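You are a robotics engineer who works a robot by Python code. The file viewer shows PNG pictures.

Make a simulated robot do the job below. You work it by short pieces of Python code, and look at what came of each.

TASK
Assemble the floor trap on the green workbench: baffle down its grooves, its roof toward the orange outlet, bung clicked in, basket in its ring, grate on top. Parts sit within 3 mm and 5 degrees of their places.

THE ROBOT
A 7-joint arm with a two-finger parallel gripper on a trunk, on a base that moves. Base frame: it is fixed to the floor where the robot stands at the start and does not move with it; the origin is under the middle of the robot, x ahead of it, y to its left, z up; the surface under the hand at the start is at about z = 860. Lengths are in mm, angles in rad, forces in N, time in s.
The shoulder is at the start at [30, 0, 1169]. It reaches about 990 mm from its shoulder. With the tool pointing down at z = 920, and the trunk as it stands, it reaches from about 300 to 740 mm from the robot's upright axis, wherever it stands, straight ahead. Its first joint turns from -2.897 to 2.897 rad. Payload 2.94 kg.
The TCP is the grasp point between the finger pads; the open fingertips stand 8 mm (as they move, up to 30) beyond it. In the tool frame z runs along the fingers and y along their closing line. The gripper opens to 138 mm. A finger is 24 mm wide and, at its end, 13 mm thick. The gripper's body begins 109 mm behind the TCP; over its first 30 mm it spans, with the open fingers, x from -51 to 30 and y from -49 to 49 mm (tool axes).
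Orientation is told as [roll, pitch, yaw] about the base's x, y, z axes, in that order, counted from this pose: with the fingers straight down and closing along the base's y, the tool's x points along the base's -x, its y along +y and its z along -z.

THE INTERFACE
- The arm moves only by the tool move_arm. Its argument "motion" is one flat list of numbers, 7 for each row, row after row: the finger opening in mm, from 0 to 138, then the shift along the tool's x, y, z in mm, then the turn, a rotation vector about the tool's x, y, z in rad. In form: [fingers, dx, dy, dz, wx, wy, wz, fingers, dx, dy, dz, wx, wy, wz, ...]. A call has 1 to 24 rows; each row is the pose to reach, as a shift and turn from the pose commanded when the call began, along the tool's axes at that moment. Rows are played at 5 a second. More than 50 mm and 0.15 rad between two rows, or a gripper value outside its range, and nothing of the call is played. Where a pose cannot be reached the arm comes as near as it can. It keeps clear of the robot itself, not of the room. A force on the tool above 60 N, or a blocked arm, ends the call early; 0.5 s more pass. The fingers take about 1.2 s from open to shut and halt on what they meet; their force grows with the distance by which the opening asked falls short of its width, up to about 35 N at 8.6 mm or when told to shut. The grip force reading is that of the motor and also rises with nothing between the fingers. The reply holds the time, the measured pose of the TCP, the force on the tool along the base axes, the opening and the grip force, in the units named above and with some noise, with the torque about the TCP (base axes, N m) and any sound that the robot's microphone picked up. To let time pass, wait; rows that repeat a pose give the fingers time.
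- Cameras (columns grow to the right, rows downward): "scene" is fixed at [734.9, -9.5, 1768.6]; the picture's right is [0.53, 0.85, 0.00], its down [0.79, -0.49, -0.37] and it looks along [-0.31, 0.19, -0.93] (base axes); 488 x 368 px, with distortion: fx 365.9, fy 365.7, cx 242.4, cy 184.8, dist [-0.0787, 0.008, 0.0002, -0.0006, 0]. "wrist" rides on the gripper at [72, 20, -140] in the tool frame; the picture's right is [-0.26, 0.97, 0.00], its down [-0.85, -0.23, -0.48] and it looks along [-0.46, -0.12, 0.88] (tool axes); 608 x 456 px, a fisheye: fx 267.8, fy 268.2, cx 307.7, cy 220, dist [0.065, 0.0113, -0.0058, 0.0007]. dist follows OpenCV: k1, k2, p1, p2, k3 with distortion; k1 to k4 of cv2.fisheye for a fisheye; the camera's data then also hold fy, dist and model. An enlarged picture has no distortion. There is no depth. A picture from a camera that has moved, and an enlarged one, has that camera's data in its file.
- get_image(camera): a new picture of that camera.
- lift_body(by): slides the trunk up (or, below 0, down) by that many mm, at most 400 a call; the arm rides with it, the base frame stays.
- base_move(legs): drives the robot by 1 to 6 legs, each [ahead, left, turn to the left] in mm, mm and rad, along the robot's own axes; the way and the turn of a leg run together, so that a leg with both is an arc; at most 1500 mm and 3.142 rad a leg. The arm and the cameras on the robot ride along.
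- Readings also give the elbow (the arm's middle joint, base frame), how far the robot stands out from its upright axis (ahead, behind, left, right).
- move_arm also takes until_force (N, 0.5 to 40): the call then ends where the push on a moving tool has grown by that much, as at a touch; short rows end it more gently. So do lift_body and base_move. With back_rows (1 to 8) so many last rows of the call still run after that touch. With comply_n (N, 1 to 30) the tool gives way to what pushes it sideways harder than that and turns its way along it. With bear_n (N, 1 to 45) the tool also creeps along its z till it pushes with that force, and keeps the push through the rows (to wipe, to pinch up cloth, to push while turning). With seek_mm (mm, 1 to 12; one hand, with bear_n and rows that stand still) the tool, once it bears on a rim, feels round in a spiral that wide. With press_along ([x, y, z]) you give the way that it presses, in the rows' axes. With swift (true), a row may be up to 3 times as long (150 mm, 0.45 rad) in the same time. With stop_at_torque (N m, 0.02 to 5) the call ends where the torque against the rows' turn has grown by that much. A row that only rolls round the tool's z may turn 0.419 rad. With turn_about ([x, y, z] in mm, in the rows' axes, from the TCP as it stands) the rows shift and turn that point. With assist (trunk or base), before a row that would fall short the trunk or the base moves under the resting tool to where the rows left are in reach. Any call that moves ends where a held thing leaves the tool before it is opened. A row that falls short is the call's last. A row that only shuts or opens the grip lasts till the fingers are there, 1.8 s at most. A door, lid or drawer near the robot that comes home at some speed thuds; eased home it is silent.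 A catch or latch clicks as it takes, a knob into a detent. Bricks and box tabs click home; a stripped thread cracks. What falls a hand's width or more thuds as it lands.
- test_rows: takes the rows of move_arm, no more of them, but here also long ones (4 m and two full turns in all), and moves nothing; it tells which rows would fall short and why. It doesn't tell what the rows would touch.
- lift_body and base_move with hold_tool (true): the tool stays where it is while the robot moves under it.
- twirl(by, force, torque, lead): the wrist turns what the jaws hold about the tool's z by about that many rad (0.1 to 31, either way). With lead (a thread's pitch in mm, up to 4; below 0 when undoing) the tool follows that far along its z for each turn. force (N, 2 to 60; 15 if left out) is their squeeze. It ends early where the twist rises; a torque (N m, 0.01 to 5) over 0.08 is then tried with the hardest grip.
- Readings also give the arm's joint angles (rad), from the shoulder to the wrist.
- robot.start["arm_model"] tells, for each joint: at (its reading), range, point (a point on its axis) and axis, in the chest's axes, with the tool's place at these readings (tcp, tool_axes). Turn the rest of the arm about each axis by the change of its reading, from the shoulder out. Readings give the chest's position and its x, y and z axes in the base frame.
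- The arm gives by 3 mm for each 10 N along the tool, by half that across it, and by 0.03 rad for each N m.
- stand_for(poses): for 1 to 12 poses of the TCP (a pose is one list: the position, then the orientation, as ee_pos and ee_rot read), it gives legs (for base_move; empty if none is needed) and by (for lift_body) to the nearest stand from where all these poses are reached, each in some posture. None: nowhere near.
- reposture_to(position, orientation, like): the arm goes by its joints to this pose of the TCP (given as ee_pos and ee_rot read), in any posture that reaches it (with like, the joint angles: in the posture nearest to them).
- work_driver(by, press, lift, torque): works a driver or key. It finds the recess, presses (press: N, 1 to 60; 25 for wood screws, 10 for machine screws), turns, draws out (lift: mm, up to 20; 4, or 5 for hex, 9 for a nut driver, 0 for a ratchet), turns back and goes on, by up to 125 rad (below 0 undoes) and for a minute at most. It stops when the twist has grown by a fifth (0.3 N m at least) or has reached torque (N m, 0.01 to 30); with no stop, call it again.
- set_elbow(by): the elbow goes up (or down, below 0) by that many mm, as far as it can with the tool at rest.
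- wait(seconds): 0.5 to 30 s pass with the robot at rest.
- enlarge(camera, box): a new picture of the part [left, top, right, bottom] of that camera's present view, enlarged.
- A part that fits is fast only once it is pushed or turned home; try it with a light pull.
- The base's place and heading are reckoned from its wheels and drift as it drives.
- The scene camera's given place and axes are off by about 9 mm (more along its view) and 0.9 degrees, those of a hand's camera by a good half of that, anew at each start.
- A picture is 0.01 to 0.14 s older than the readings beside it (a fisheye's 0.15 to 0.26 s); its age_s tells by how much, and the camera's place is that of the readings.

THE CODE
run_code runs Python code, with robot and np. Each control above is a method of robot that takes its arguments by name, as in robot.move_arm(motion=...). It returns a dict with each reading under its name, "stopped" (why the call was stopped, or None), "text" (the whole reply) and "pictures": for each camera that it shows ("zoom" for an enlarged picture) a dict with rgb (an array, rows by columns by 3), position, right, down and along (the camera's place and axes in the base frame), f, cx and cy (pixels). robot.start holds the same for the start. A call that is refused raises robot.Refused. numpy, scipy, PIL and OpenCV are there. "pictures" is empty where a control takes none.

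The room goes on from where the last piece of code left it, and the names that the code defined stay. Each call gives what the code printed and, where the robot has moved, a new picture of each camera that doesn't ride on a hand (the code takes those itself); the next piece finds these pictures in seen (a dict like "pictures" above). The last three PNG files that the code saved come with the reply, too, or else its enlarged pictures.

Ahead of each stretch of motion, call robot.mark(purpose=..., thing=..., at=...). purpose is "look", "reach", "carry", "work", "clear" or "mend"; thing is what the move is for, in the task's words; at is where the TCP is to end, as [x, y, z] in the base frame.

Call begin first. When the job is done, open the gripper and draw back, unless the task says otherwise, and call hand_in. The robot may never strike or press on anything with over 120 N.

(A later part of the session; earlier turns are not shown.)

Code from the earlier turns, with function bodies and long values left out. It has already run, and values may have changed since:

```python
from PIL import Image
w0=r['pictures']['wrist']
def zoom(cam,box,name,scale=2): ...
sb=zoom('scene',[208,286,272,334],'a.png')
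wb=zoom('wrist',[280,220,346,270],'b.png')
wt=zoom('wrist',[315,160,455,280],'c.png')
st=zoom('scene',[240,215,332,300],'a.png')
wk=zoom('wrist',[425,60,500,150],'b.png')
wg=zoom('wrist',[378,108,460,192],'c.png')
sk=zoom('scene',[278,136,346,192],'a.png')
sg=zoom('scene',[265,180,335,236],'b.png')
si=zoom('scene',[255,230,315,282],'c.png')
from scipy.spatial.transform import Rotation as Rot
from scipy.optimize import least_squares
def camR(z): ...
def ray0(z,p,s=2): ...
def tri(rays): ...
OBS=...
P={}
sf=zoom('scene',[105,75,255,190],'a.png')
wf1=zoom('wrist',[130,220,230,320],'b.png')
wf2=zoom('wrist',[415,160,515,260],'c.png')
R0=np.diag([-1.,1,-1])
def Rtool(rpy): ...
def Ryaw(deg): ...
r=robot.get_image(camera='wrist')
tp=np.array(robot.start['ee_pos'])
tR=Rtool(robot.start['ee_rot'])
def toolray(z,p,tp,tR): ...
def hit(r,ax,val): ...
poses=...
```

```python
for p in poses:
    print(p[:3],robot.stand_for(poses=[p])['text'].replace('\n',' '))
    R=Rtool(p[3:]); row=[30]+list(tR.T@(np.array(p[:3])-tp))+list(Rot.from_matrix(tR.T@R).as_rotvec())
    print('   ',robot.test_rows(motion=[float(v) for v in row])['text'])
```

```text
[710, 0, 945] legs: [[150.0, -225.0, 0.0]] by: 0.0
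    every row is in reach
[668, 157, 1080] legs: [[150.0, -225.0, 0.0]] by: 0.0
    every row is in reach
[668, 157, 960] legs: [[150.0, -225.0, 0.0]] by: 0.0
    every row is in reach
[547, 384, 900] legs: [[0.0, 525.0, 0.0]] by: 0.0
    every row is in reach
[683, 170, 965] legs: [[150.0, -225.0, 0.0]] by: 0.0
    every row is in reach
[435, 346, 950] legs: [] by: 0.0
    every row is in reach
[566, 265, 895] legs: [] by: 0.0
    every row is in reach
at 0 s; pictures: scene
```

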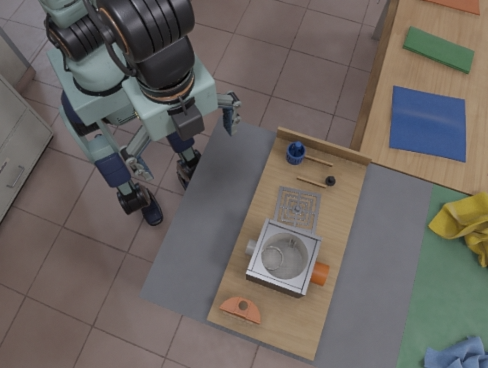

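```python
from scipy.spatial.transform import Slerp
cp=tp.copy(); cR=Rtool([0,0,0]); cg=138.
def show(r):
    print({k:r[k] for k in ['clock','ee_pos','ee_rot','ft_force','ft_torque','finger_gap','grip_force','stopped'] if k in r})
    for l in r['text'].split('\n'):
        if not any(l.startswith(k) for k in ['clock','ee_','ft_force','ft_torque','finger_gap','grip_force','elbow','stands','chest axes','trunk']): print('   ',l)
def path(pts,rad=40):
    pts=[np.array(p,float) for p in pts]; out=[pts[0]]
    for i in range(1,len(pts)-1):
        a,b,c=pts[i-1:i+2]
        la,lc=np.linalg.norm(a-b),np.linalg.norm(c-b)
        ra=min(rad,la*(1 if i==1 else .5)); rc=min(rad,lc*(1 if i==len(pts)-2 else .5))
        A=b+(a-b)/la*ra; C=b+(c-b)/lc*rc
        for t in np.linspace(0,1,15): out.append((1-t)**2*A+2*t*(1-t)*b+t*t*C)
    out.append(pts[-1]); out=np.array(out)
    s=np.r_[0,np.cumsum(np.linalg.norm(np.diff(out,axis=0),axis=1)+1e-9)]
    return out,s
def plan(way,R=None,g=None,step=35,rad=40,rot=(0,1),gr=(0,1),n=None):
    R=cR if R is None else R; g=cg if g is None else g
    out,s=path([cp]+list(way),rad); L=s[-1]
    rv=Rot.from_matrix(cR.T@R).as_rotvec()
    for N in ([n] if n else range(2,25)):
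        t=np.arange(1,N+1)/N; a=0.25
        u=np.where(t<a,t*t/(2*a),np.where(t>1-a,1-a-(1-t)**2/(2*a),t-a/2))/(1-a)
        Ps=np.array([np.interp(u*L,s,out[:,k]) for k in range(3)]).T
        ur=np.clip((u-rot[0])/(rot[1]-rot[0]),0,1); ug=np.clip((u-gr[0])/(gr[1]-gr[0]),0,1)
        ds=np.linalg.norm(np.diff(np.vstack([cp,Ps]),axis=0),axis=1).max(); dr=np.diff(np.r_[0,ur]).max()*np.linalg.norm(rv)
        if ds<=step and dr<=0.14: break
    rows=[[cg+(g-cg)*b]+list(cR.T@(p-cp))+list(rv*a) for p,a,b in zip(Ps,ur,ug)]
    return rows,Ps[-1],R,g
LOG=[]
def go(way,R=None,g=None,step=35,rad=40,rot=(0,1),gr=(0,1),n=None,**kw):
    global cp,cR,cg,last
    rows,p,R,g=plan(way,R,g,step,rad,rot,gr,n)
    m=[float(v) for row in rows for v in row]
    t=robot.test_rows(motion=m)['text']
    if 'every row is in reach' not in t: print('NOT MOVED',t); return None
    r=robot.move_arm(motion=m,**kw); last=r; LOG.append(r); print(len(rows),'rows to',p); show(r)
    cR=R;cg=g
    cp=np.array(r['ee_pos'],float) if r['stopped'] else p
    return r
robot.mark(purpose='reach',thing='baffle',at=[710,0,1020])
r=go([[700,2,1110],[710,0,1020]],Ryaw(38.4),30,step=42,rad=80,gr=(0,0.7))
print(r['pictures'].keys())
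w1=robot.get_image(camera='wrist')['pictures']['wrist']
Image.fromarray(w1['rgb']).resize((1216,912),Image.BICUBIC).save('w.png')
print({k:v for k,v in w1.items() if k!='rgb'})
```

```text
12 rows to [ 710.    0. 1020.]
{'clock': 2.9, 'ee_pos': [708.2, 0.7, 1023.1], 'ee_rot': [-0.004, 0.004, 0.667], 'ft_force': [0.6, 0.7, 0.3], 'ft_torque': [-0.01, 0.02, -0.01], 'finger_gap': 29.8, 'grip_force': 0.0, 'stopped': None}
    joint angles: [-0.014, 1.045, -0.031, 0.698, 0.023, 1.398, -0.674]
    joints allow a turn about the tool's z of: [3.84, -2.443]
    robot x, y, heading: [-0.6, -0.4, 0.001]
    chest position: [-0.8, 0.6, 1169.2]
dict_keys([])
{'position': array([ 639.8,  -27.1, 1162.3]), 'right': array([-0.39,  0.92, -0.  ]), 'down': array([0.81, 0.35, 0.47]), 'along': array([ 0.44,  0.18, -0.88]), 'f': 267.8, 'cx': 307.7, 'cy': 220.0, 'fy': 268.2, 'dist': array([ 0.07,  0.01, -0.01,  0.  ]), 'model': 'fisheye', 'age_s': 0.161}
at 3 s; pictures: scene, w.png
```

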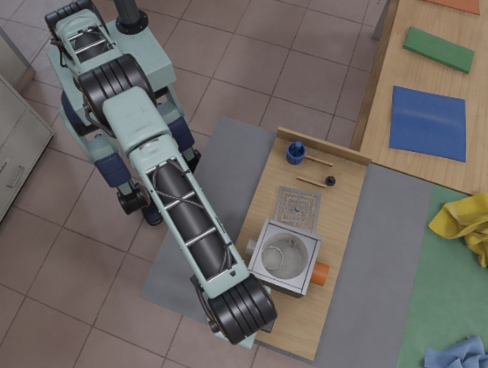

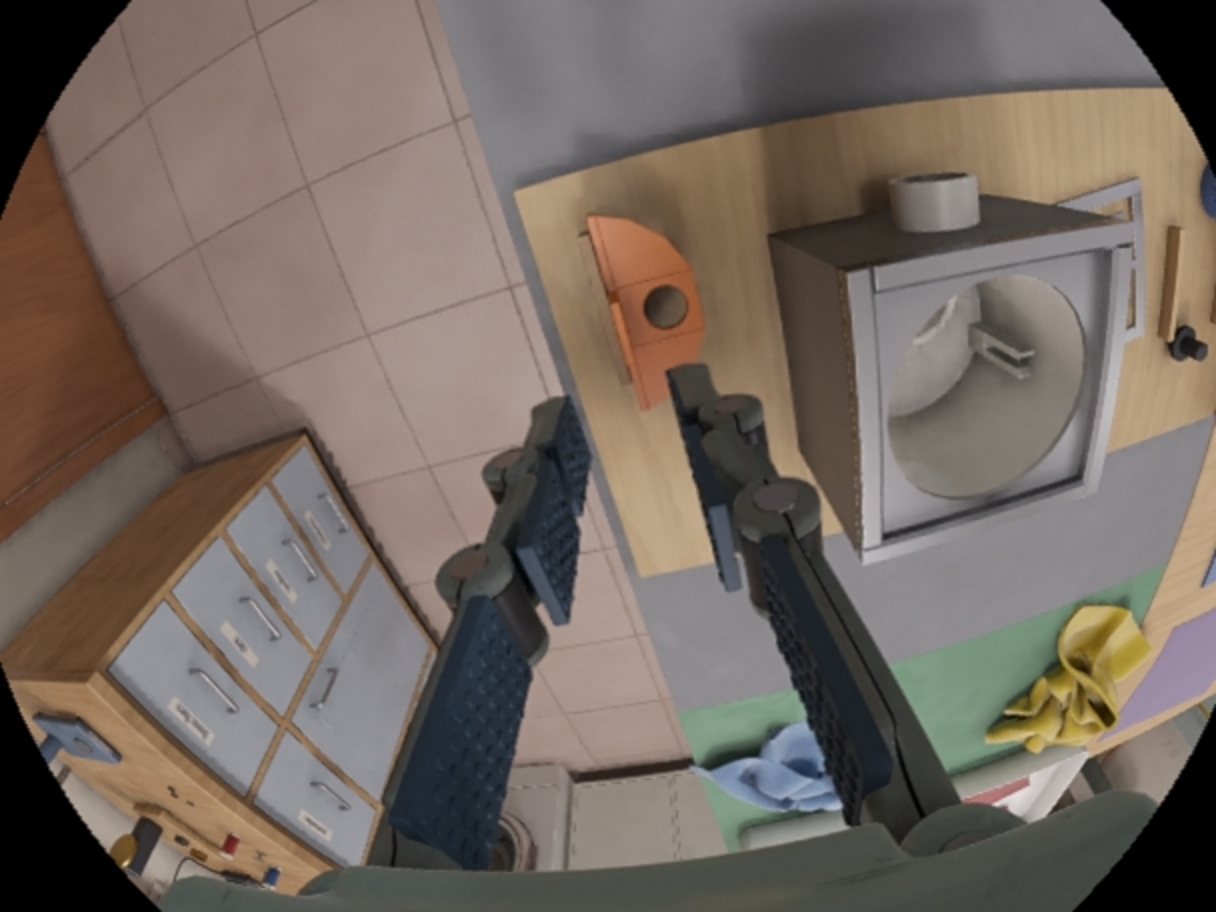

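```python
def zoom(cam,box,name=None,scale=2):
    r=robot.enlarge(camera=cam,box=box); z=r['pictures']['zoom']; z['cam']=cam
    if name:
        im=Image.fromarray(z['rgb']); im.resize((im.width*scale,im.height*scale),Image.BICUBIC).save(name)
    print(name,z['position'],z['along'].tolist(),z['f'])
    return z
r=robot.wait(seconds=0.5); show(r)
wb1=zoom('wrist',[270,100,380,210],'a.png')
wt1=zoom('wrist',[400,100,585,285],'b.png')
wf3=zoom('wrist',[235,150,395,310],'c.png')
```

```text
{'clock': 3.4, 'ee_pos': [708.2, 0.6, 1023.2], 'ee_rot': [-0.004, 0.002, 0.667], 'ft_force': [-0.2, -0.5, -0.1], 'ft_torque': [-0.04, -0.01, -0.02], 'finger_gap': 29.8, 'grip_force': 0.1, 'stopped': None}
    mean force: [0.16, -0.01, -0.37]
    joint angles: [-0.014, 1.045, -0.031, 0.7, 0.023, 1.398, -0.674]
    robot x, y, heading: [-0.6, -0.4, 0.001]
    chest position: [-0.7, 0.5, 1169.1]
a.png [ 639.8  -27.1 1162.4] [0.4374, 0.1819, -0.8806] 1364.6
b.png [ 639.8  -27.1 1162.4] [0.4374, 0.1819, -0.8806] 494.5
c.png [ 639.8  -27.1 1162.4] [0.4374, 0.1819, -0.8806] 961.9
at 3 s; pictures: scene, a.png, b.png, c.png
```

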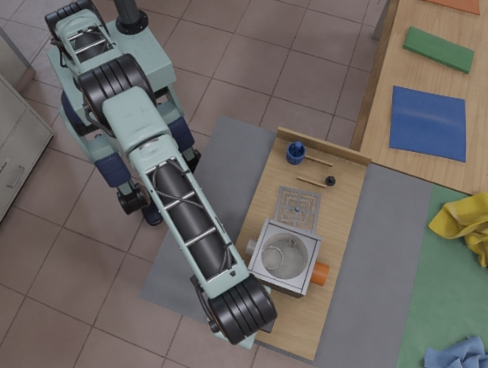

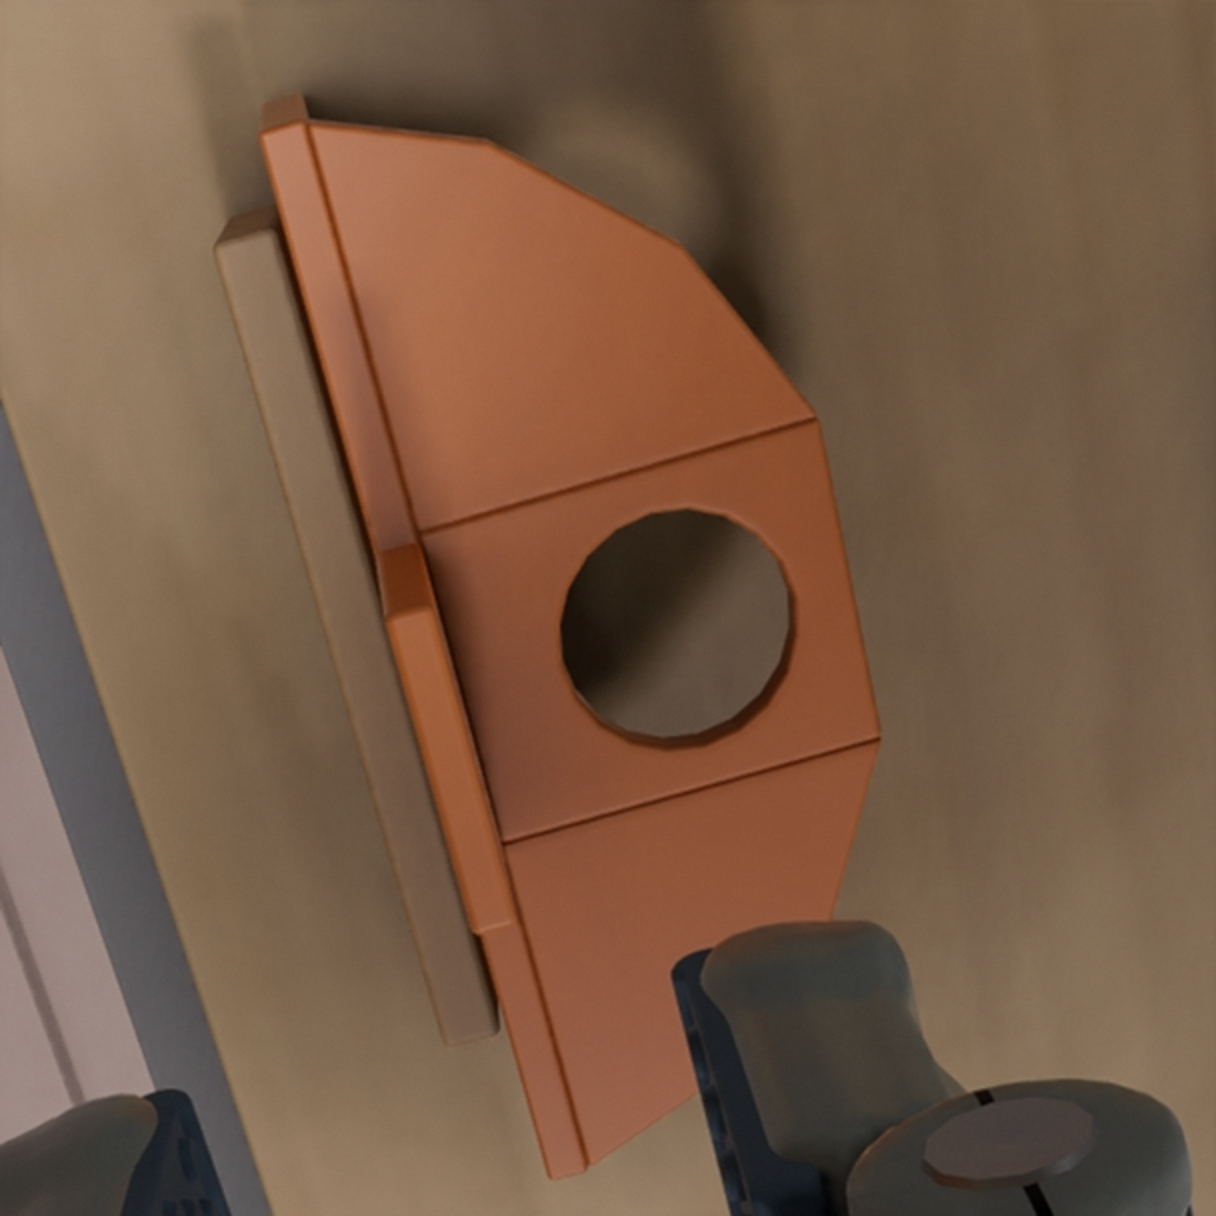

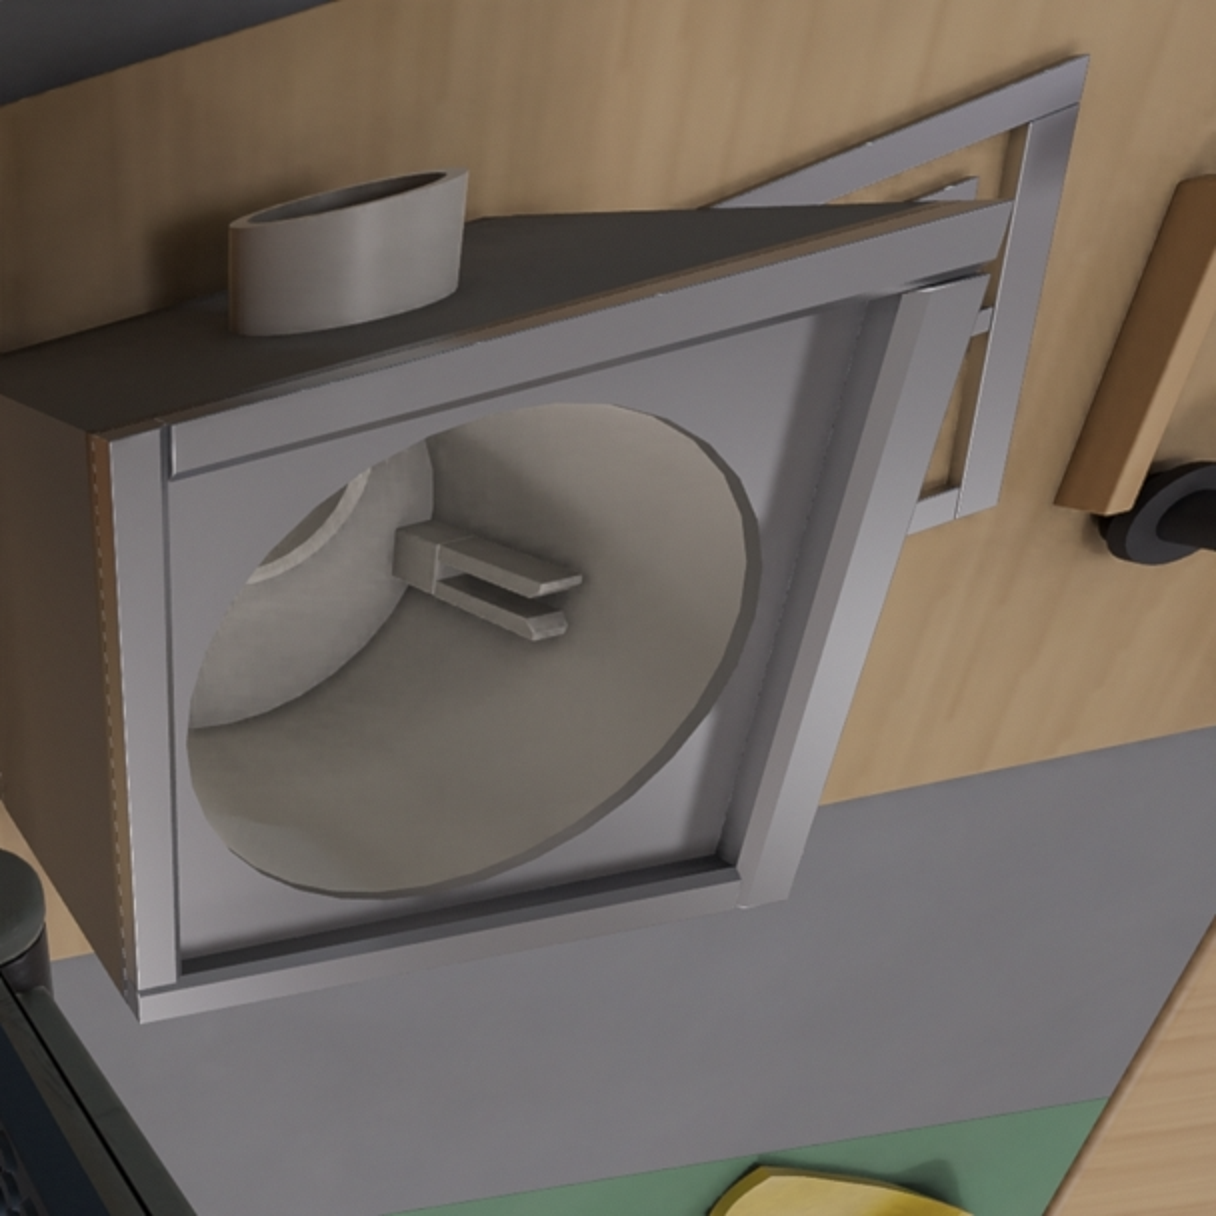

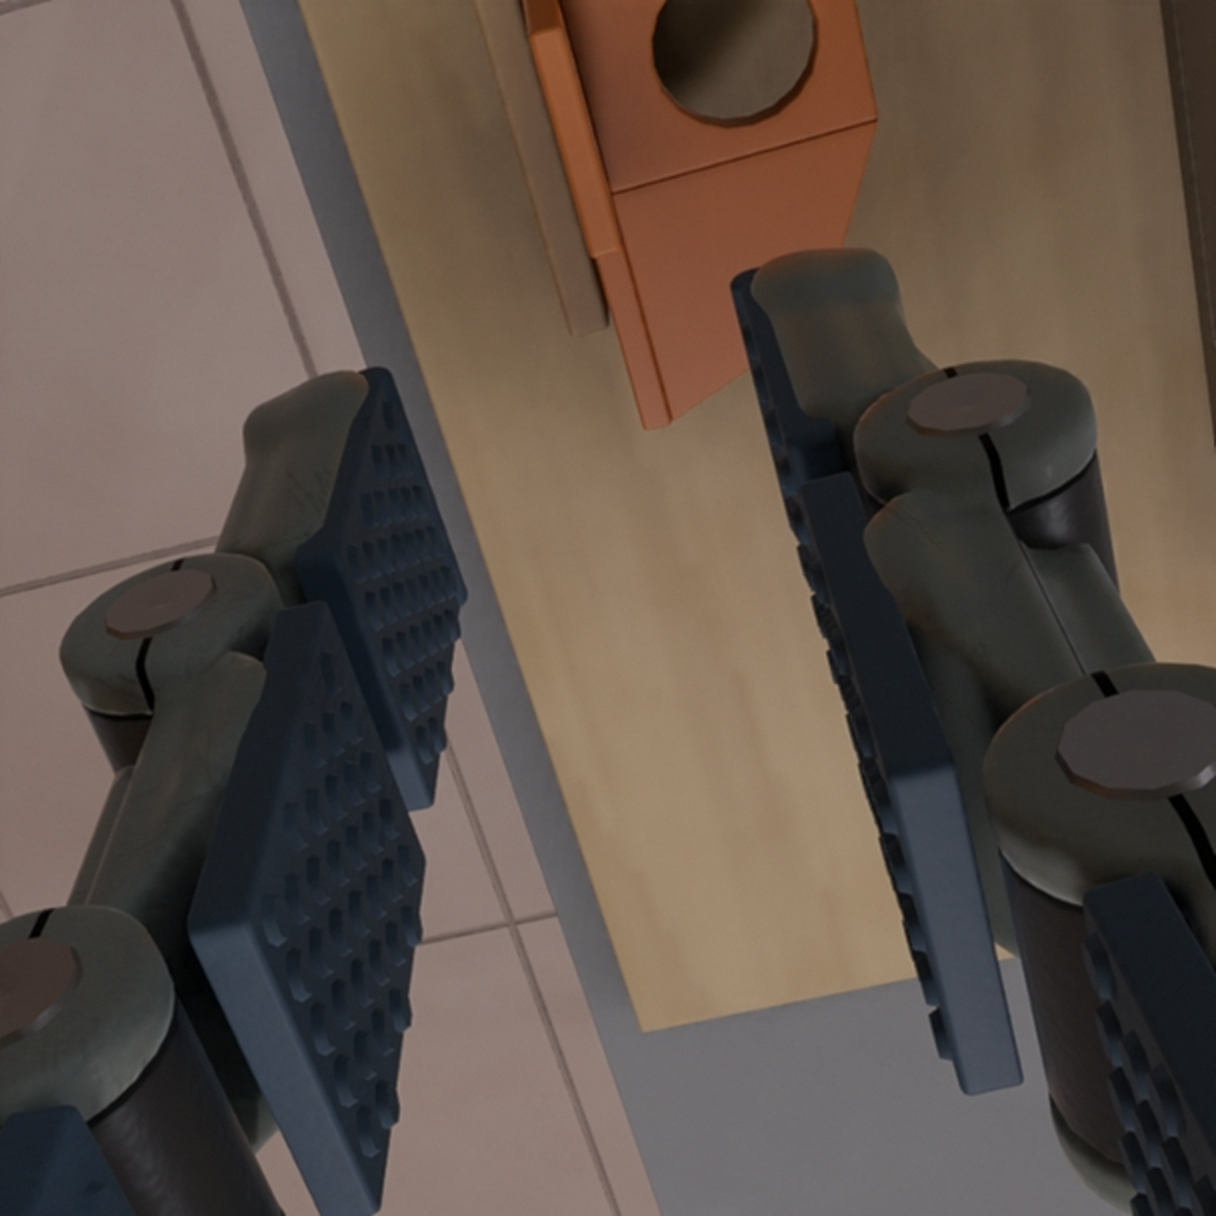

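```python
for z in (sb,st,sk,sg,si,sf): z['cam']='scene'
for z in (wb,wt,wk,wg,wf1,wf2): z['cam']='wrist'; z['pose']=0
for z in (wb1,wt1,wf3): z['pose']=1
def add(z,d):
    for k,p in d.items(): OBS.setdefault(k,[]).append((z,p))
add(wb1,{'bL_back':(261,133),'bL_roof':(308,121),'bR_back':(551,1180),'bR_roof':(587,1169),'roofL':(818,418),'roofR':(880,738),'tabLr':(434,607),'tabLb':(386,619),'tabRr':(514,924),'tabRb':(474,934),'hole':(678,628)})
add(wt1,{'T1':(1012,201),'T2':(787,899),'T3':(141,1023),'T4':(108,440),'G1':(1089,55),'G2':(997,505),'r2':(1133,508)})
# nominal mount
CP=np.array([72.,20,-140]); al=np.array([-0.4584,-0.1238,0.8801]); al/=np.linalg.norm(al); rt=np.array([-0.2615,0.9652,0]); rt-=al*(al@rt); rt/=np.linalg.norm(rt)
CR=np.array([rt,np.cross(al,rt),al]).T; print(CR.round(4).tolist())
def toolpose(z):
    R=camR(z)@CR.T; return np.array(z['position'])-R@CP,R
FOBS=[ # name, sx, sy, z, pixel
('tipO',1,-1,wf1,(897,198)),('tipO',-1,-1,wf1,(1061,493)),('tipO',1,1,wf2,(166,308)),('tipO',-1,1,wf2,(183,662)),
('padO',1,-1,wf1,(640,548)),('padO',-1,-1,wf1,(853,860)),('padO',1,1,wf2,(497,525)),('padO',-1,1,wf2,(483,933)),
('knO',1,-1,wf1,(366,620)),('knO',1,1,wf2,(840,463)),
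('tip30',1,-1,wf3,(387,366)),('tip30',-1,-1,wf3,(467,597)),('tip30',1,1,wf3,(730,277)),
('kn30',1,-1,wf3,(161,602)),('kn30',1,1,wf3,(968,403))]
LEVEL=[['T1','T2','T3','T4'],['G1','G2','G3'],['r1','r2','r3'],['bL_back','bR_back'],['bL_roof','bR_roof'],['roofL','roofR']]
def campose(z,cal):
    R=camR(z);o=np.array(z['position'],float)
    if z['cam']=='scene': c=cal['s']; return o+R@c[:3],R@Rot.from_rotvec(c[3:]).as_matrix()
    c=cal['w']+cal['p'].get(z.get('pose',-1),np.zeros(6))
    return o+R@c[:3],R@Rot.from_rotvec(c[3:]).as_matrix()
def pj(z,o,R,X,s=2):
    q=(np.array(X)-o)@R; return (np.stack([q[...,0]/q[...,2]*z['f']+z['cx'],q[...,1]/q[...,2]*z['f']+z['cy']],-1)+0.5)*s-0.5
def mount(cal): c=cal['w']; return CP+CR@c[:3],CR@Rot.from_rotvec(c[3:]).as_matrix()
def bundle(sp=0.6,sr=0.002,verbose=True):
    global CAL,P,F
    names=[k for k in OBS if len(OBS[k])>1]; ps=sorted({z['pose'] for k in names for z,_ in OBS[k] if z['cam']=='wrist'}); fn=sorted({f[0] for f in FOBS})
    X0=[tri([ray0(z,p) for z,p in OBS[k]])[0] for k in names]
    x0=np.r_[np.zeros(12+6*len(ps)),np.ravel(X0),np.ravel([[12,70 if 'O' in n else 20,0] for n in fn])]
    def un(x):
        cal={'s':x[:6],'w':x[6:12],'p':{p:x[12+6*i:18+6*i] for i,p in enumerate(ps)}}
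        y=x[12+6*len(ps):].reshape(-1,3); return cal,dict(zip(names,y)),dict(zip(fn,y[len(names):]))
    def res(x):
        cal,Q,Fq=un(x); r=[]; cc={}
        for k in names:
            for z,p in OBS[k]:
                if id(z) not in cc: cc[id(z)]=campose(z,cal)
                r+=list((pj(z,*cc[id(z)],Q[k])-p)/1.5)
        mo=mount(cal)
        for n,sx,sy,z,p in FOBS: r+=list((pj(z,*mo,Fq[n]*[sx,sy,1])-p)/4)
        r+=[(Fq['tipO'][1]-69.7)/0.7,(Fq['tip30'][1]-15.4)/0.7,(Fq['tipO'][1]-Fq['tip30'][1]-54.3)/0.5]
        for L in LEVEL:
            zz=np.array([Q[k][2] for k in L if k in Q]); r+=list((zz-zz.mean())/0.15)
        r+=list(cal['s'][:3]/8)+list(cal['s'][3:]/0.012)+list(cal['w'][:3]/4)+list(cal['w'][3:]/0.007)
        for p in ps: r+=list(cal['p'][p][:3]/sp)+list(cal['p'][p][3:]/sr)
        return np.array(r)
    s=least_squares(res,x0,x_scale='jac',loss='soft_l1'); CAL,P,F=un(s.x)
    sd=np.sqrt(np.diag(np.linalg.inv(s.jac.T@s.jac))); _,SD,SF=un(sd)
    print('cost',s.cost,'n',len(s.fun),'max',np.abs(s.fun).max())
    for k in 'sw': print(k,CAL[k][:3],np.degrees(CAL[k][3:]))
    print('sd w',sd[6:9],np.degrees(sd[9:12]),'mount',mount(CAL)[0])
    for p in ps: print(p,CAL['p'][p][:3],np.degrees(CAL['p'][p][3:]))
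    if verbose:
        for k in names: print(k,P[k],SD[k],[round(float(np.linalg.norm(pj(z,*campose(z,CAL),P[k])-p)),1) for z,p in OBS[k]])
        for k in fn: print(k,F[k],SF[k])
bundle()
def dd(a,b):
    d=P[b]-P[a];print(a,b,round(np.linalg.norm(d),2),round(np.degrees(np.arctan2(d[1],d[0])),2))
for a,b in [('T1','T2'),('T2','T3'),('T3','T4'),('T4','T1'),('G1','G2'),('G2','G3'),('bL_back','bR_back'),('tabLb','tabRb'),('bL_back','bL_roof')]: dd(a,b)
```

```text
[[-0.2613, -0.8495, -0.4584], [0.9653, -0.2301, -0.1238], [-0.0003, -0.4748, 0.8801]]
cost 23.173832826534934 n 205 max 1.5952594669379891
s [  0.31 -11.56  -7.  ] [-0.15 -0.53  0.07]
w [-3.44 -0.94  1.74] [ 0.07 -0.35  0.34]
sd w [0.43 2.07 3.72] [0.13 0.14 0.06] mount [  72.9    16.68 -138.02]
0 [ 0.16  0.46 -0.06] [-0.04 -0.03 -0.02]
1 [ 0.04 -0.54  0.09] [ 0.05  0.01 -0.03]
bL_back [664.34 -35.86 919.75] [1.01 0.73 4.45] [1.1, 0.4, 0.9]
bL_roof [662.09 -32.78 919.84] [1.01 0.73 4.45] [2.3, 1.7, 0.6]
bR_back [740.92  24.01 919.76] [1.18 0.78 4.45] [2.0, 0.7, 1.7]
bR_roof [738.37  26.57 919.93] [1.16 0.77 4.46] [2.2, 0.7, 0.8]
roofL [667.16  16.02 917.77] [1.01 0.71 4.44] [1.2, 0.6, 0.7]
roofR [690.04  33.69 917.78] [1.05 0.74 4.44] [2.1, 0.3, 1.0]
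tabLr [689.02 -10.45 943.35] [1.04 0.71 4.44] [1.4, 1.7, 1.5]
tabLb [691.41 -13.43 942.89] [1.04 0.7  4.43] [0.3, 0.1, 0.2]
tabRr [710.73   6.08 942.94] [1.08 0.72 4.44] [1.6, 1.0, 1.4]
tabRb [712.86   3.38 943.09] [1.08 0.72 4.44] [1.4, 1.1, 0.5]
hole [688.01  12.64 918.53] [1.06 0.73 4.46] [0.9, 1.1, 1.7]
T1 [557.34 154.41 987.87] [0.94 0.76 4.37] [1.4, 1.8, 1.1]
T2 [660.95 235.5  987.92] [1.03 0.96 4.37] [0.2, 0.9, 0.6]
T3 [742.06 132.22 987.88] [1.12 0.82 4.37] [1.3, 0.9, 0.7]
T4 [638.28  50.86 987.86] [0.94 0.69 4.37] [1.0, 1.8, 2.3]
G1 [481.62 253.18 884.78] [1.04 1.06 4.53] [0.8, 0.4, 0.6]
G2 [557.51 332.08 884.77] [1.12 1.27 4.53] [0.2, 0.1, 0.4]
G3 [636.34 256.26 884.81] [1.18 1.08 4.53] [1.8, 1.1]
Gk [558.9  254.49 896.99] [1.06 1.07 4.56] [1.2, 0.9]
basket [432.48 333.07 961.27] [1.04 1.33 4.56] [1.3, 0.7]
bung [541.68 371.29 910.75] [1.14 1.39 4.58] [0.6, 0.4]
r1 [484.75 305.74 893.39] [1.08 1.2  4.56] [0.6, 0.6]
r2 [547.3  354.6  893.43] [1.14 1.34 4.56] [0.4, 1.1, 1.7]
r3 [506.68 406.57 893.39] [1.18 1.51 4.56] [1.2, 0.7]
kn30 [ 13.3   29.09 -19.5 ] [0.85 0.49 4.6 ]
knO [ 12.99  84.03 -40.53] [0.61 0.98 4.36]
padO [ 11.7   71.07 -37.13] [0.21 0.55 4.28]
tip30 [12.14 15.4  16.87] [0.25 0.25 4.39]
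tipO [12.1  69.7  -4.62] [0.18 0.47 4.31]
T1 T2 131.57 38.05
T2 T3 131.32 -51.86
T3 T4 131.87 -141.9
T4 T1 131.43 128.01
G1 G2 109.48 46.11
G2 G3 109.38 -43.89
bL_back bR_back 97.2 38.02
tabLb tabRb 27.25 38.09
bL_back bL_roof 3.82 126.09
at 3 s; pictures: none, as the robot has not moved
```

```python
import cv2
def rpy(R): return Rot.from_matrix(R@R0.T).as_euler('xyz')
for z in (wb,wb1):
    p,R=toolpose(z);print(p,rpy(R).round(4).tolist())
def ray(z,p,s=2):
    u=(p[0]+0.5)/s-0.5; v=(p[1]+0.5)/s-0.5
    if 'dist' in z:
        K=np.array([[z['f'],0,z['cx']],[0,z['fy'],z['cy']],[0,0,1]])
        fn=cv2.fisheye.undistortPoints if z['model']=='fisheye' else cv2.undistortPoints
        q=fn(np.array([[[u,v]]],float),K,np.array(z['dist']))[0,0]; d=np.array([q[0],q[1],1])
    else: d=np.array([(u-z['cx'])/z['f'],(v-z['cy'])/z['f'],1])
    o,R=campose(z,CAL); d=R@d; return o,d/np.linalg.norm(d)
s0=robot.start['pictures']['scene']; s0['cam']='scene'; w0['cam']='wrist'; w0['pose']=0; w1['cam']='wrist'; w1['pose']=1
print('table corner',tri([ray(s0,(140.5,295),1),ray(w0,(423,391))]))
print('board corner',tri([ray(w1,(516,191)),ray(wb,(17,449))]))
g1=zoom('wrist',[470,145,530,205],'a.png')
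Image.fromarray(si['rgb'][45:145,245:345]).resize((1000,1000),Image.BICUBIC).save('b.png')
Image.fromarray(wt['rgb'][300:400,155:255]).resize((1000,1000),Image.BICUBIC).save('c.png')
```

```text
[ 457.73   55.71 1250.08] [0.0014, -0.0002, 0.0002]
[ 708.86    1.02 1022.31] [-0.0044, 0.0025, 0.6669]
table corner (array([ 537.1 , -184.88,  877.05]), [np.float64(0.5747346825259559), np.float64(0.5747346825259612)])
board corner (array([667.81, -74.93, 883.85]), [np.float64(0.12086048996877642), np.float64(0.12086048996886073)])
a.png [ 639.8  -27.1 1162.4] [0.4374, 0.1819, -0.8806] 1626.0
at 3 s; pictures: a.png, b.png, c.png
```

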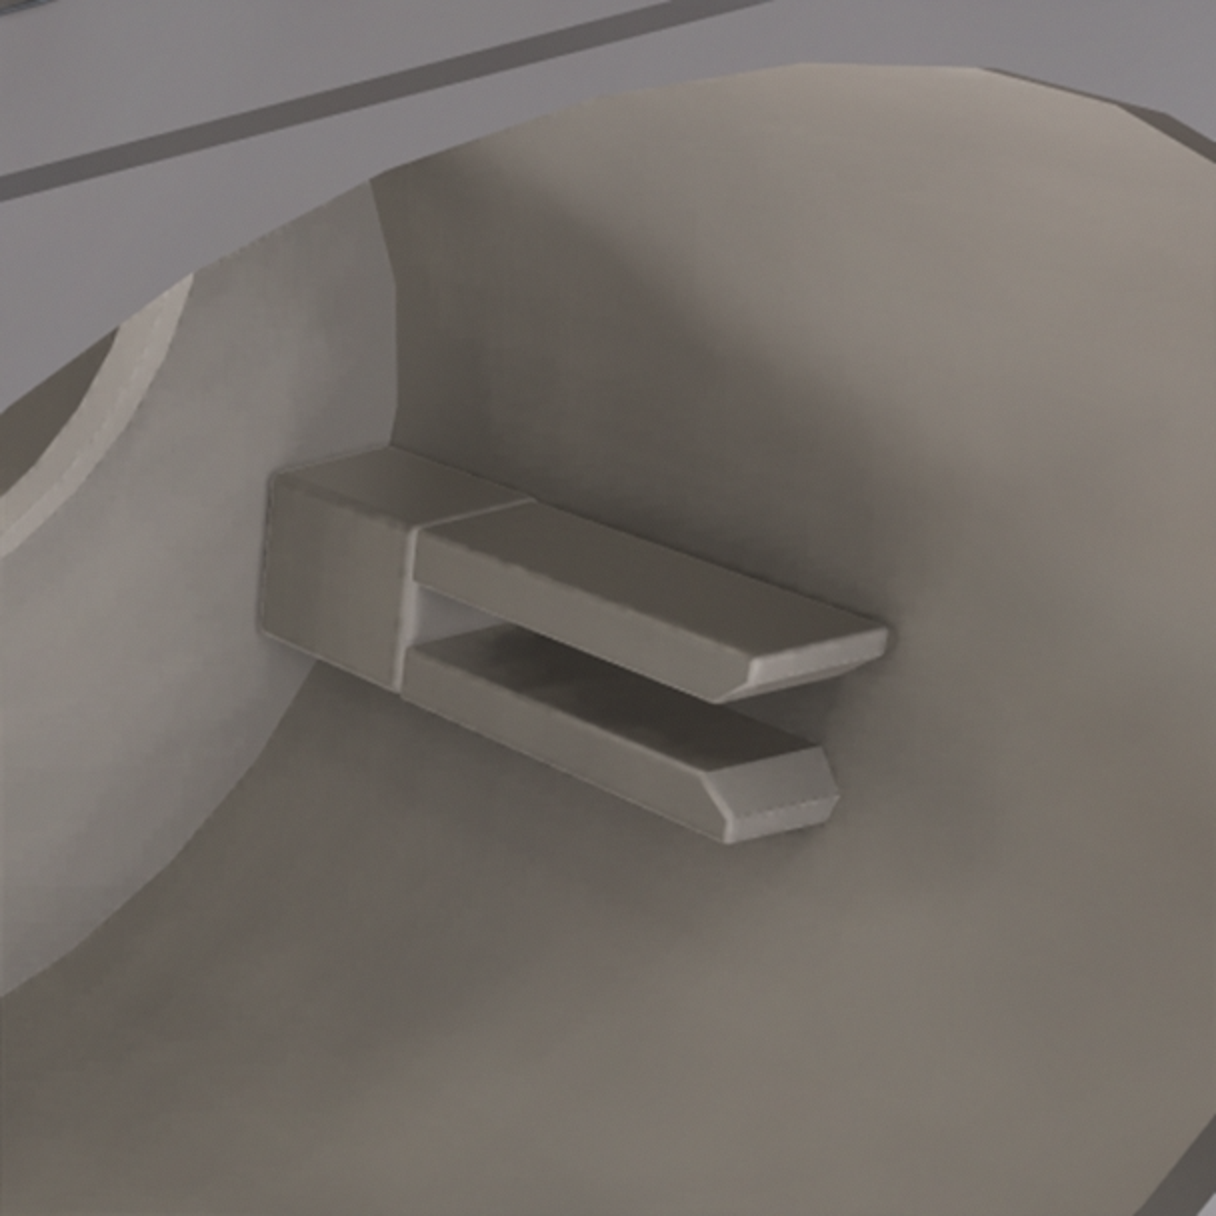

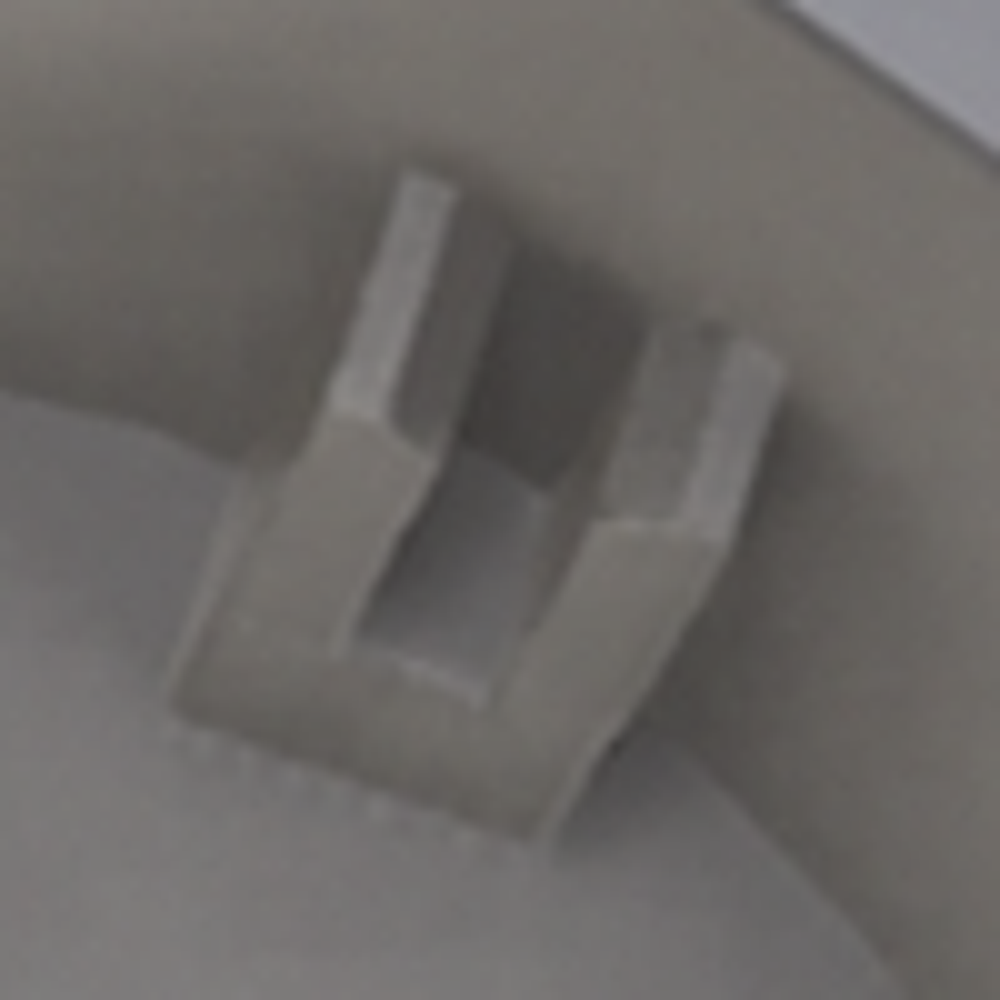

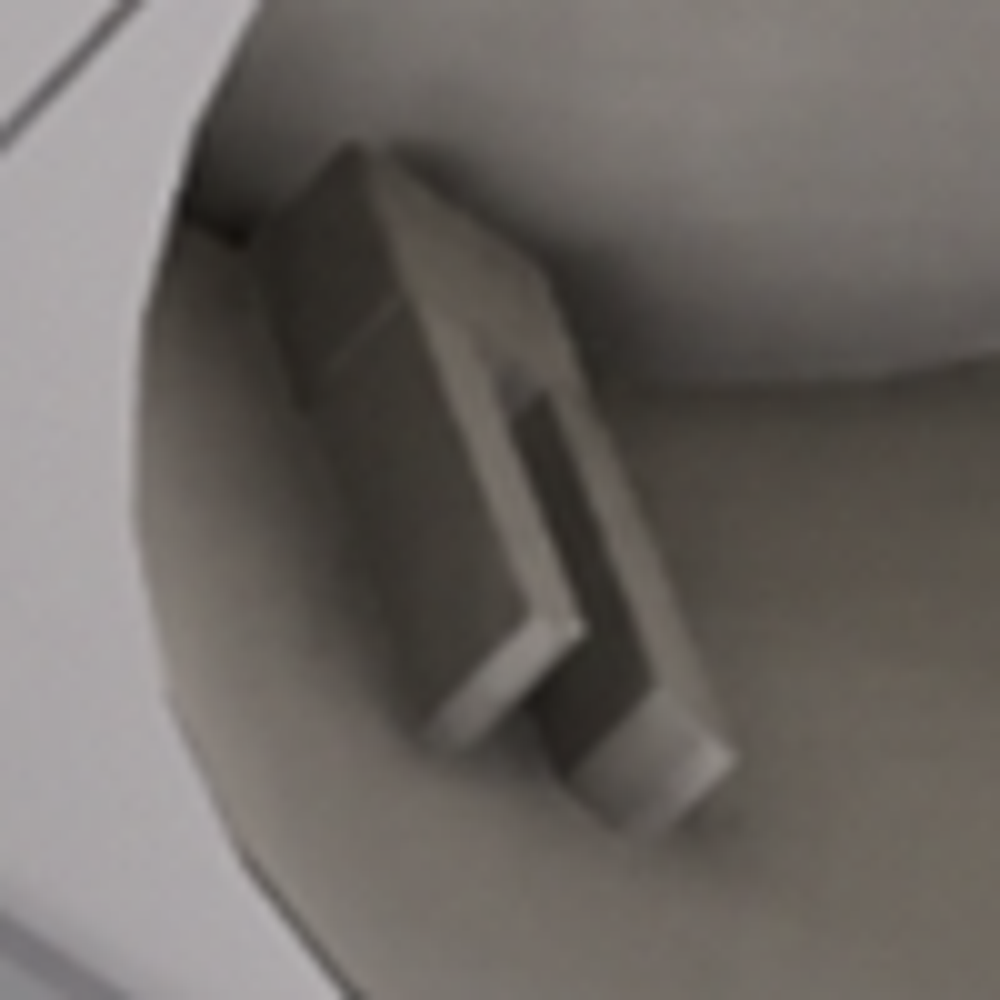

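```python
g1['pose']=1
def c10(x0,y0,p): return (2*x0+(p[0]+.5)/5-.5,2*y0+(p[1]+.5)/5-.5)
add(g1,{'gA_top_in':(751,657),'gA_top_out':(728,843),'gA_bot_in':(272,477),'gA_bot_out':(262,630),'gA_wall_in':(889,628),'gA_wall_out':(828,822),'gA_ch_in':(718,701),'gA_ch_out':(705,771),'gA_stop_in':(416,582),'gA_stop_out':(409,647)})
add(si,{k:c10(245,45,p) for k,p in {'gA_top_in':(335,404),'gA_top_out':(726,542),'gA_bot_in':(170,712),'gA_bot_out':(548,848),'gA_wall_in':(406,168),'gA_wall_out':(786,366),'gA_ch_in':(442,463),'gA_ch_out':(597,522),'gA_stop_in':(340,650),'gA_stop_out':(490,707)}.items()})
bundle(verbose=False)
def setframe():
    global C,U,V,TH
    C=np.mean([P[k] for k in ['T1','T2','T3','T4']],0); C[2]=0
    a=P['T2']-P['T1']+P['T3']-P['T4']; b=P['T1']-P['T4']+P['T2']-P['T3']
    TH=np.degrees(np.arctan2(a[1]-b[0],a[0]+b[1])); t=np.radians(TH)
    U=np.array([np.cos(t),np.sin(t),0]); V=np.array([-np.sin(t),np.cos(t),0]); print('C',C,TH)
def loc(X): X=np.array(X); return np.stack([(X-C)@U,(X-C)@V,X[...,2]],-1)
def W(u,v,z): return C+U*u+V*v+np.array([0,0,z])
setframe()
for k in P:
    if k.startswith('gA'): print(k,loc(P[k]),[round(float(np.linalg.norm(pj(z,*campose(z,CAL),P[k])-p)),1) for z,p in OBS[k]])
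zt=P['gA_top_in'][2]; zf=P['gA_bot_in'][2]
for p,zz in [((531,612),zt),((741,760),zt),((364,141),zf),((545,268),zf)]: print('gB',loc(hit(ray(wt,c10(155,300,p)),2,zz)))
def circ(obs,x0,verbose=True):
    def res(x):
        return [np.linalg.norm(hit(r,2,x[2])[:2]-x[:2])-x[3] for r in rs]
    rs=[ray(z,p) for z,ps in obs for p in ps]
    if len(obs)==1:
        s=least_squares(lambda y:res([y[0],y[1],x0[2],y[2]]),[x0[0],x0[1],x0[3]]); x=np.array([s.x[0],s.x[1],x0[2],s.x[2]])
    else:
        s=least_squares(res,x0); x=s.x
    if verbose: print('circle',x[:3],'loc',loc(x[:3]),'r',round(x[3],2),'rms',np.sqrt(np.mean(s.fun**2)).round(2))
    return x
circ([(si,[(455,39),(148,360),(814,380),(510,705),(243,124),(720,167),(683,644),(290,634)]),(wt,[(600,464),(801,635),(530,862),(337,680),(700,812),(396,556)]),(wt1,[(570,403),(761,570),(380,898),(187,745),(640,797)])],[650,143,980,52])
circ([(si,[(290,229),(464,398),(305,563),(415,282),(196,262),(415,517),(200,527)]),(wt,[(528,480),(410,573),(480,551)])],[630,130,895,28])
# baffle bottom
def vert(r,xy):
    o,d=r; t=((np.array(xy[:2])-o[:2])@d[:2])/(d[:2]@d[:2]); return o+t*d
print('baffle bottom',vert(ray(wb,(303,352)),P['bL_roof']),tri([ray(wb,(303,352)),ray(wb1,(303,94))]))
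```

```text
cost 24.458178606493867 n 245 max 1.5965144850615616
s [  0.15 -11.7   -7.01] [-0.16 -0.52  0.06]
w [-3.44 -0.94  1.75] [ 0.07 -0.35  0.34]
sd w [0.43 2.07 3.73] [0.13 0.14 0.06] mount [  72.89   16.68 -138.01]
0 [ 0.16  0.45 -0.06] [-0.04 -0.03 -0.02]
1 [ 0.04 -0.53  0.08] [ 0.05  0.01 -0.03]
C [649.66 143.26   0.  ] 38.07440524429377
gA_top_in [  3.33  42.42 943.26] [0.1, 0.2]
gA_top_out [ 16.77  42.1  944.13] [0.3, 1.0]
gA_bot_in [  3.35  42.12 894.35] [0.5, 1.4]
gA_bot_out [ 16.79  42.43 894.1 ] [0.3, 0.6]
gA_wall_in [  3.18  50.45 944.04] [0.1, 0.3]
gA_wall_out [ 16.82  48.36 944.35] [0.1, 0.4]
gA_ch_in [  7.24  42.34 941.18] [0.3, 0.7]
gA_ch_out [ 12.57  42.32 940.99] [0.4, 1.1]
gA_stop_in [  7.36  42.27 911.41] [0.1, 0.3]
gA_stop_out [ 12.66  42.18 911.5 ] [0.0, 0.0]
gB [  3.22 -42.47 943.26]
gB [ 17.56 -42.68 943.26]
gB [  3.91 -42.24 894.35]
gB [ 17.08 -42.29 894.35]
circle [649.54 142.89 982.13] loc [ -0.32  -0.21 982.13] r 51.14 rms 0.56
circle [630.24 128.11 906.86] loc [-24.62   0.05 906.86] r 27.87 rms 0.14
baffle bottom [661.63 -34.   887.65] (array([663.18, -34.46, 884.94]), [np.float64(0.12574191023394962), np.float64(0.12574191023392786)])
at 3 s; pictures: none, as the robot has not moved
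```

```python
POSE=[1]
def look(name='w.png',sync=True):
    global cp,cR,wl
    POSE[0]+=1
    w=robot.get_image(camera='wrist')['pictures']['wrist']; w['cam']='wrist'; w['pose']=POSE[0]; wl=w
    if name: Image.fromarray(w['rgb']).resize((1216,912),Image.BICUBIC).save(name)
    p,R=toolpose(w); print('pose',POSE[0],p,'err',p-cp,np.degrees(rpy(R)))
    if sync: cp,cR=p,R
    return w
def wz(box,name=None):
    z=zoom('wrist',box,name); z['pose']=POSE[0]; return z
cp,cR=toolpose(wb1)
tab=np.mean([P[k] for k in ['tabLr','tabLb','tabRr','tabRb','bL_back','bL_roof','bR_back','bR_roof']],0); print(tab)
robot.mark(purpose='reach',thing='baffle',at=[float(tab[0]),float(tab[1]),942])
r=go([[tab[0],tab[1],980],[tab[0],tab[1],952]],Ryaw(38.05),18,step=18,rad=30,rot=(0,.5),gr=(0,.5))
r=robot.wait(seconds=0.5)
w2=look(None,sync=False)
wb2=wz([240,105,410,275],'a.png')
```

```text
[701.23  -4.06 931.39]
6 rows to [701.23  -4.06 952.  ]
{'clock': 4.9, 'ee_pos': [703.7, -3.1, 949.8], 'ee_rot': [0.006, -0.003, 0.668], 'ft_force': [0.2, 0.5, -0.5], 'ft_torque': [0.0, -0.01, -0.01], 'finger_gap': 18.0, 'grip_force': 0.0, 'stopped': None}
    joint angles: [-0.002, 1.075, -0.021, 0.85, 0.028, 1.22, -0.686]
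    joints allow a turn about the tool's z of: [4.014, -2.618]
    robot x, y, heading: [-0.6, -0.4, 0.001]
    chest position: [-0.7, 0.5, 1169.2]
pose 2 [701.25  -3.74 951.09] err [ 0.01  0.32 -0.91] [ 0.39 -0.26 38.21]
a.png [ 632.4  -33.7 1090.9] [0.4362, 0.1934, -0.8789] 881.5
at 5 s; pictures: scene, a.png
```

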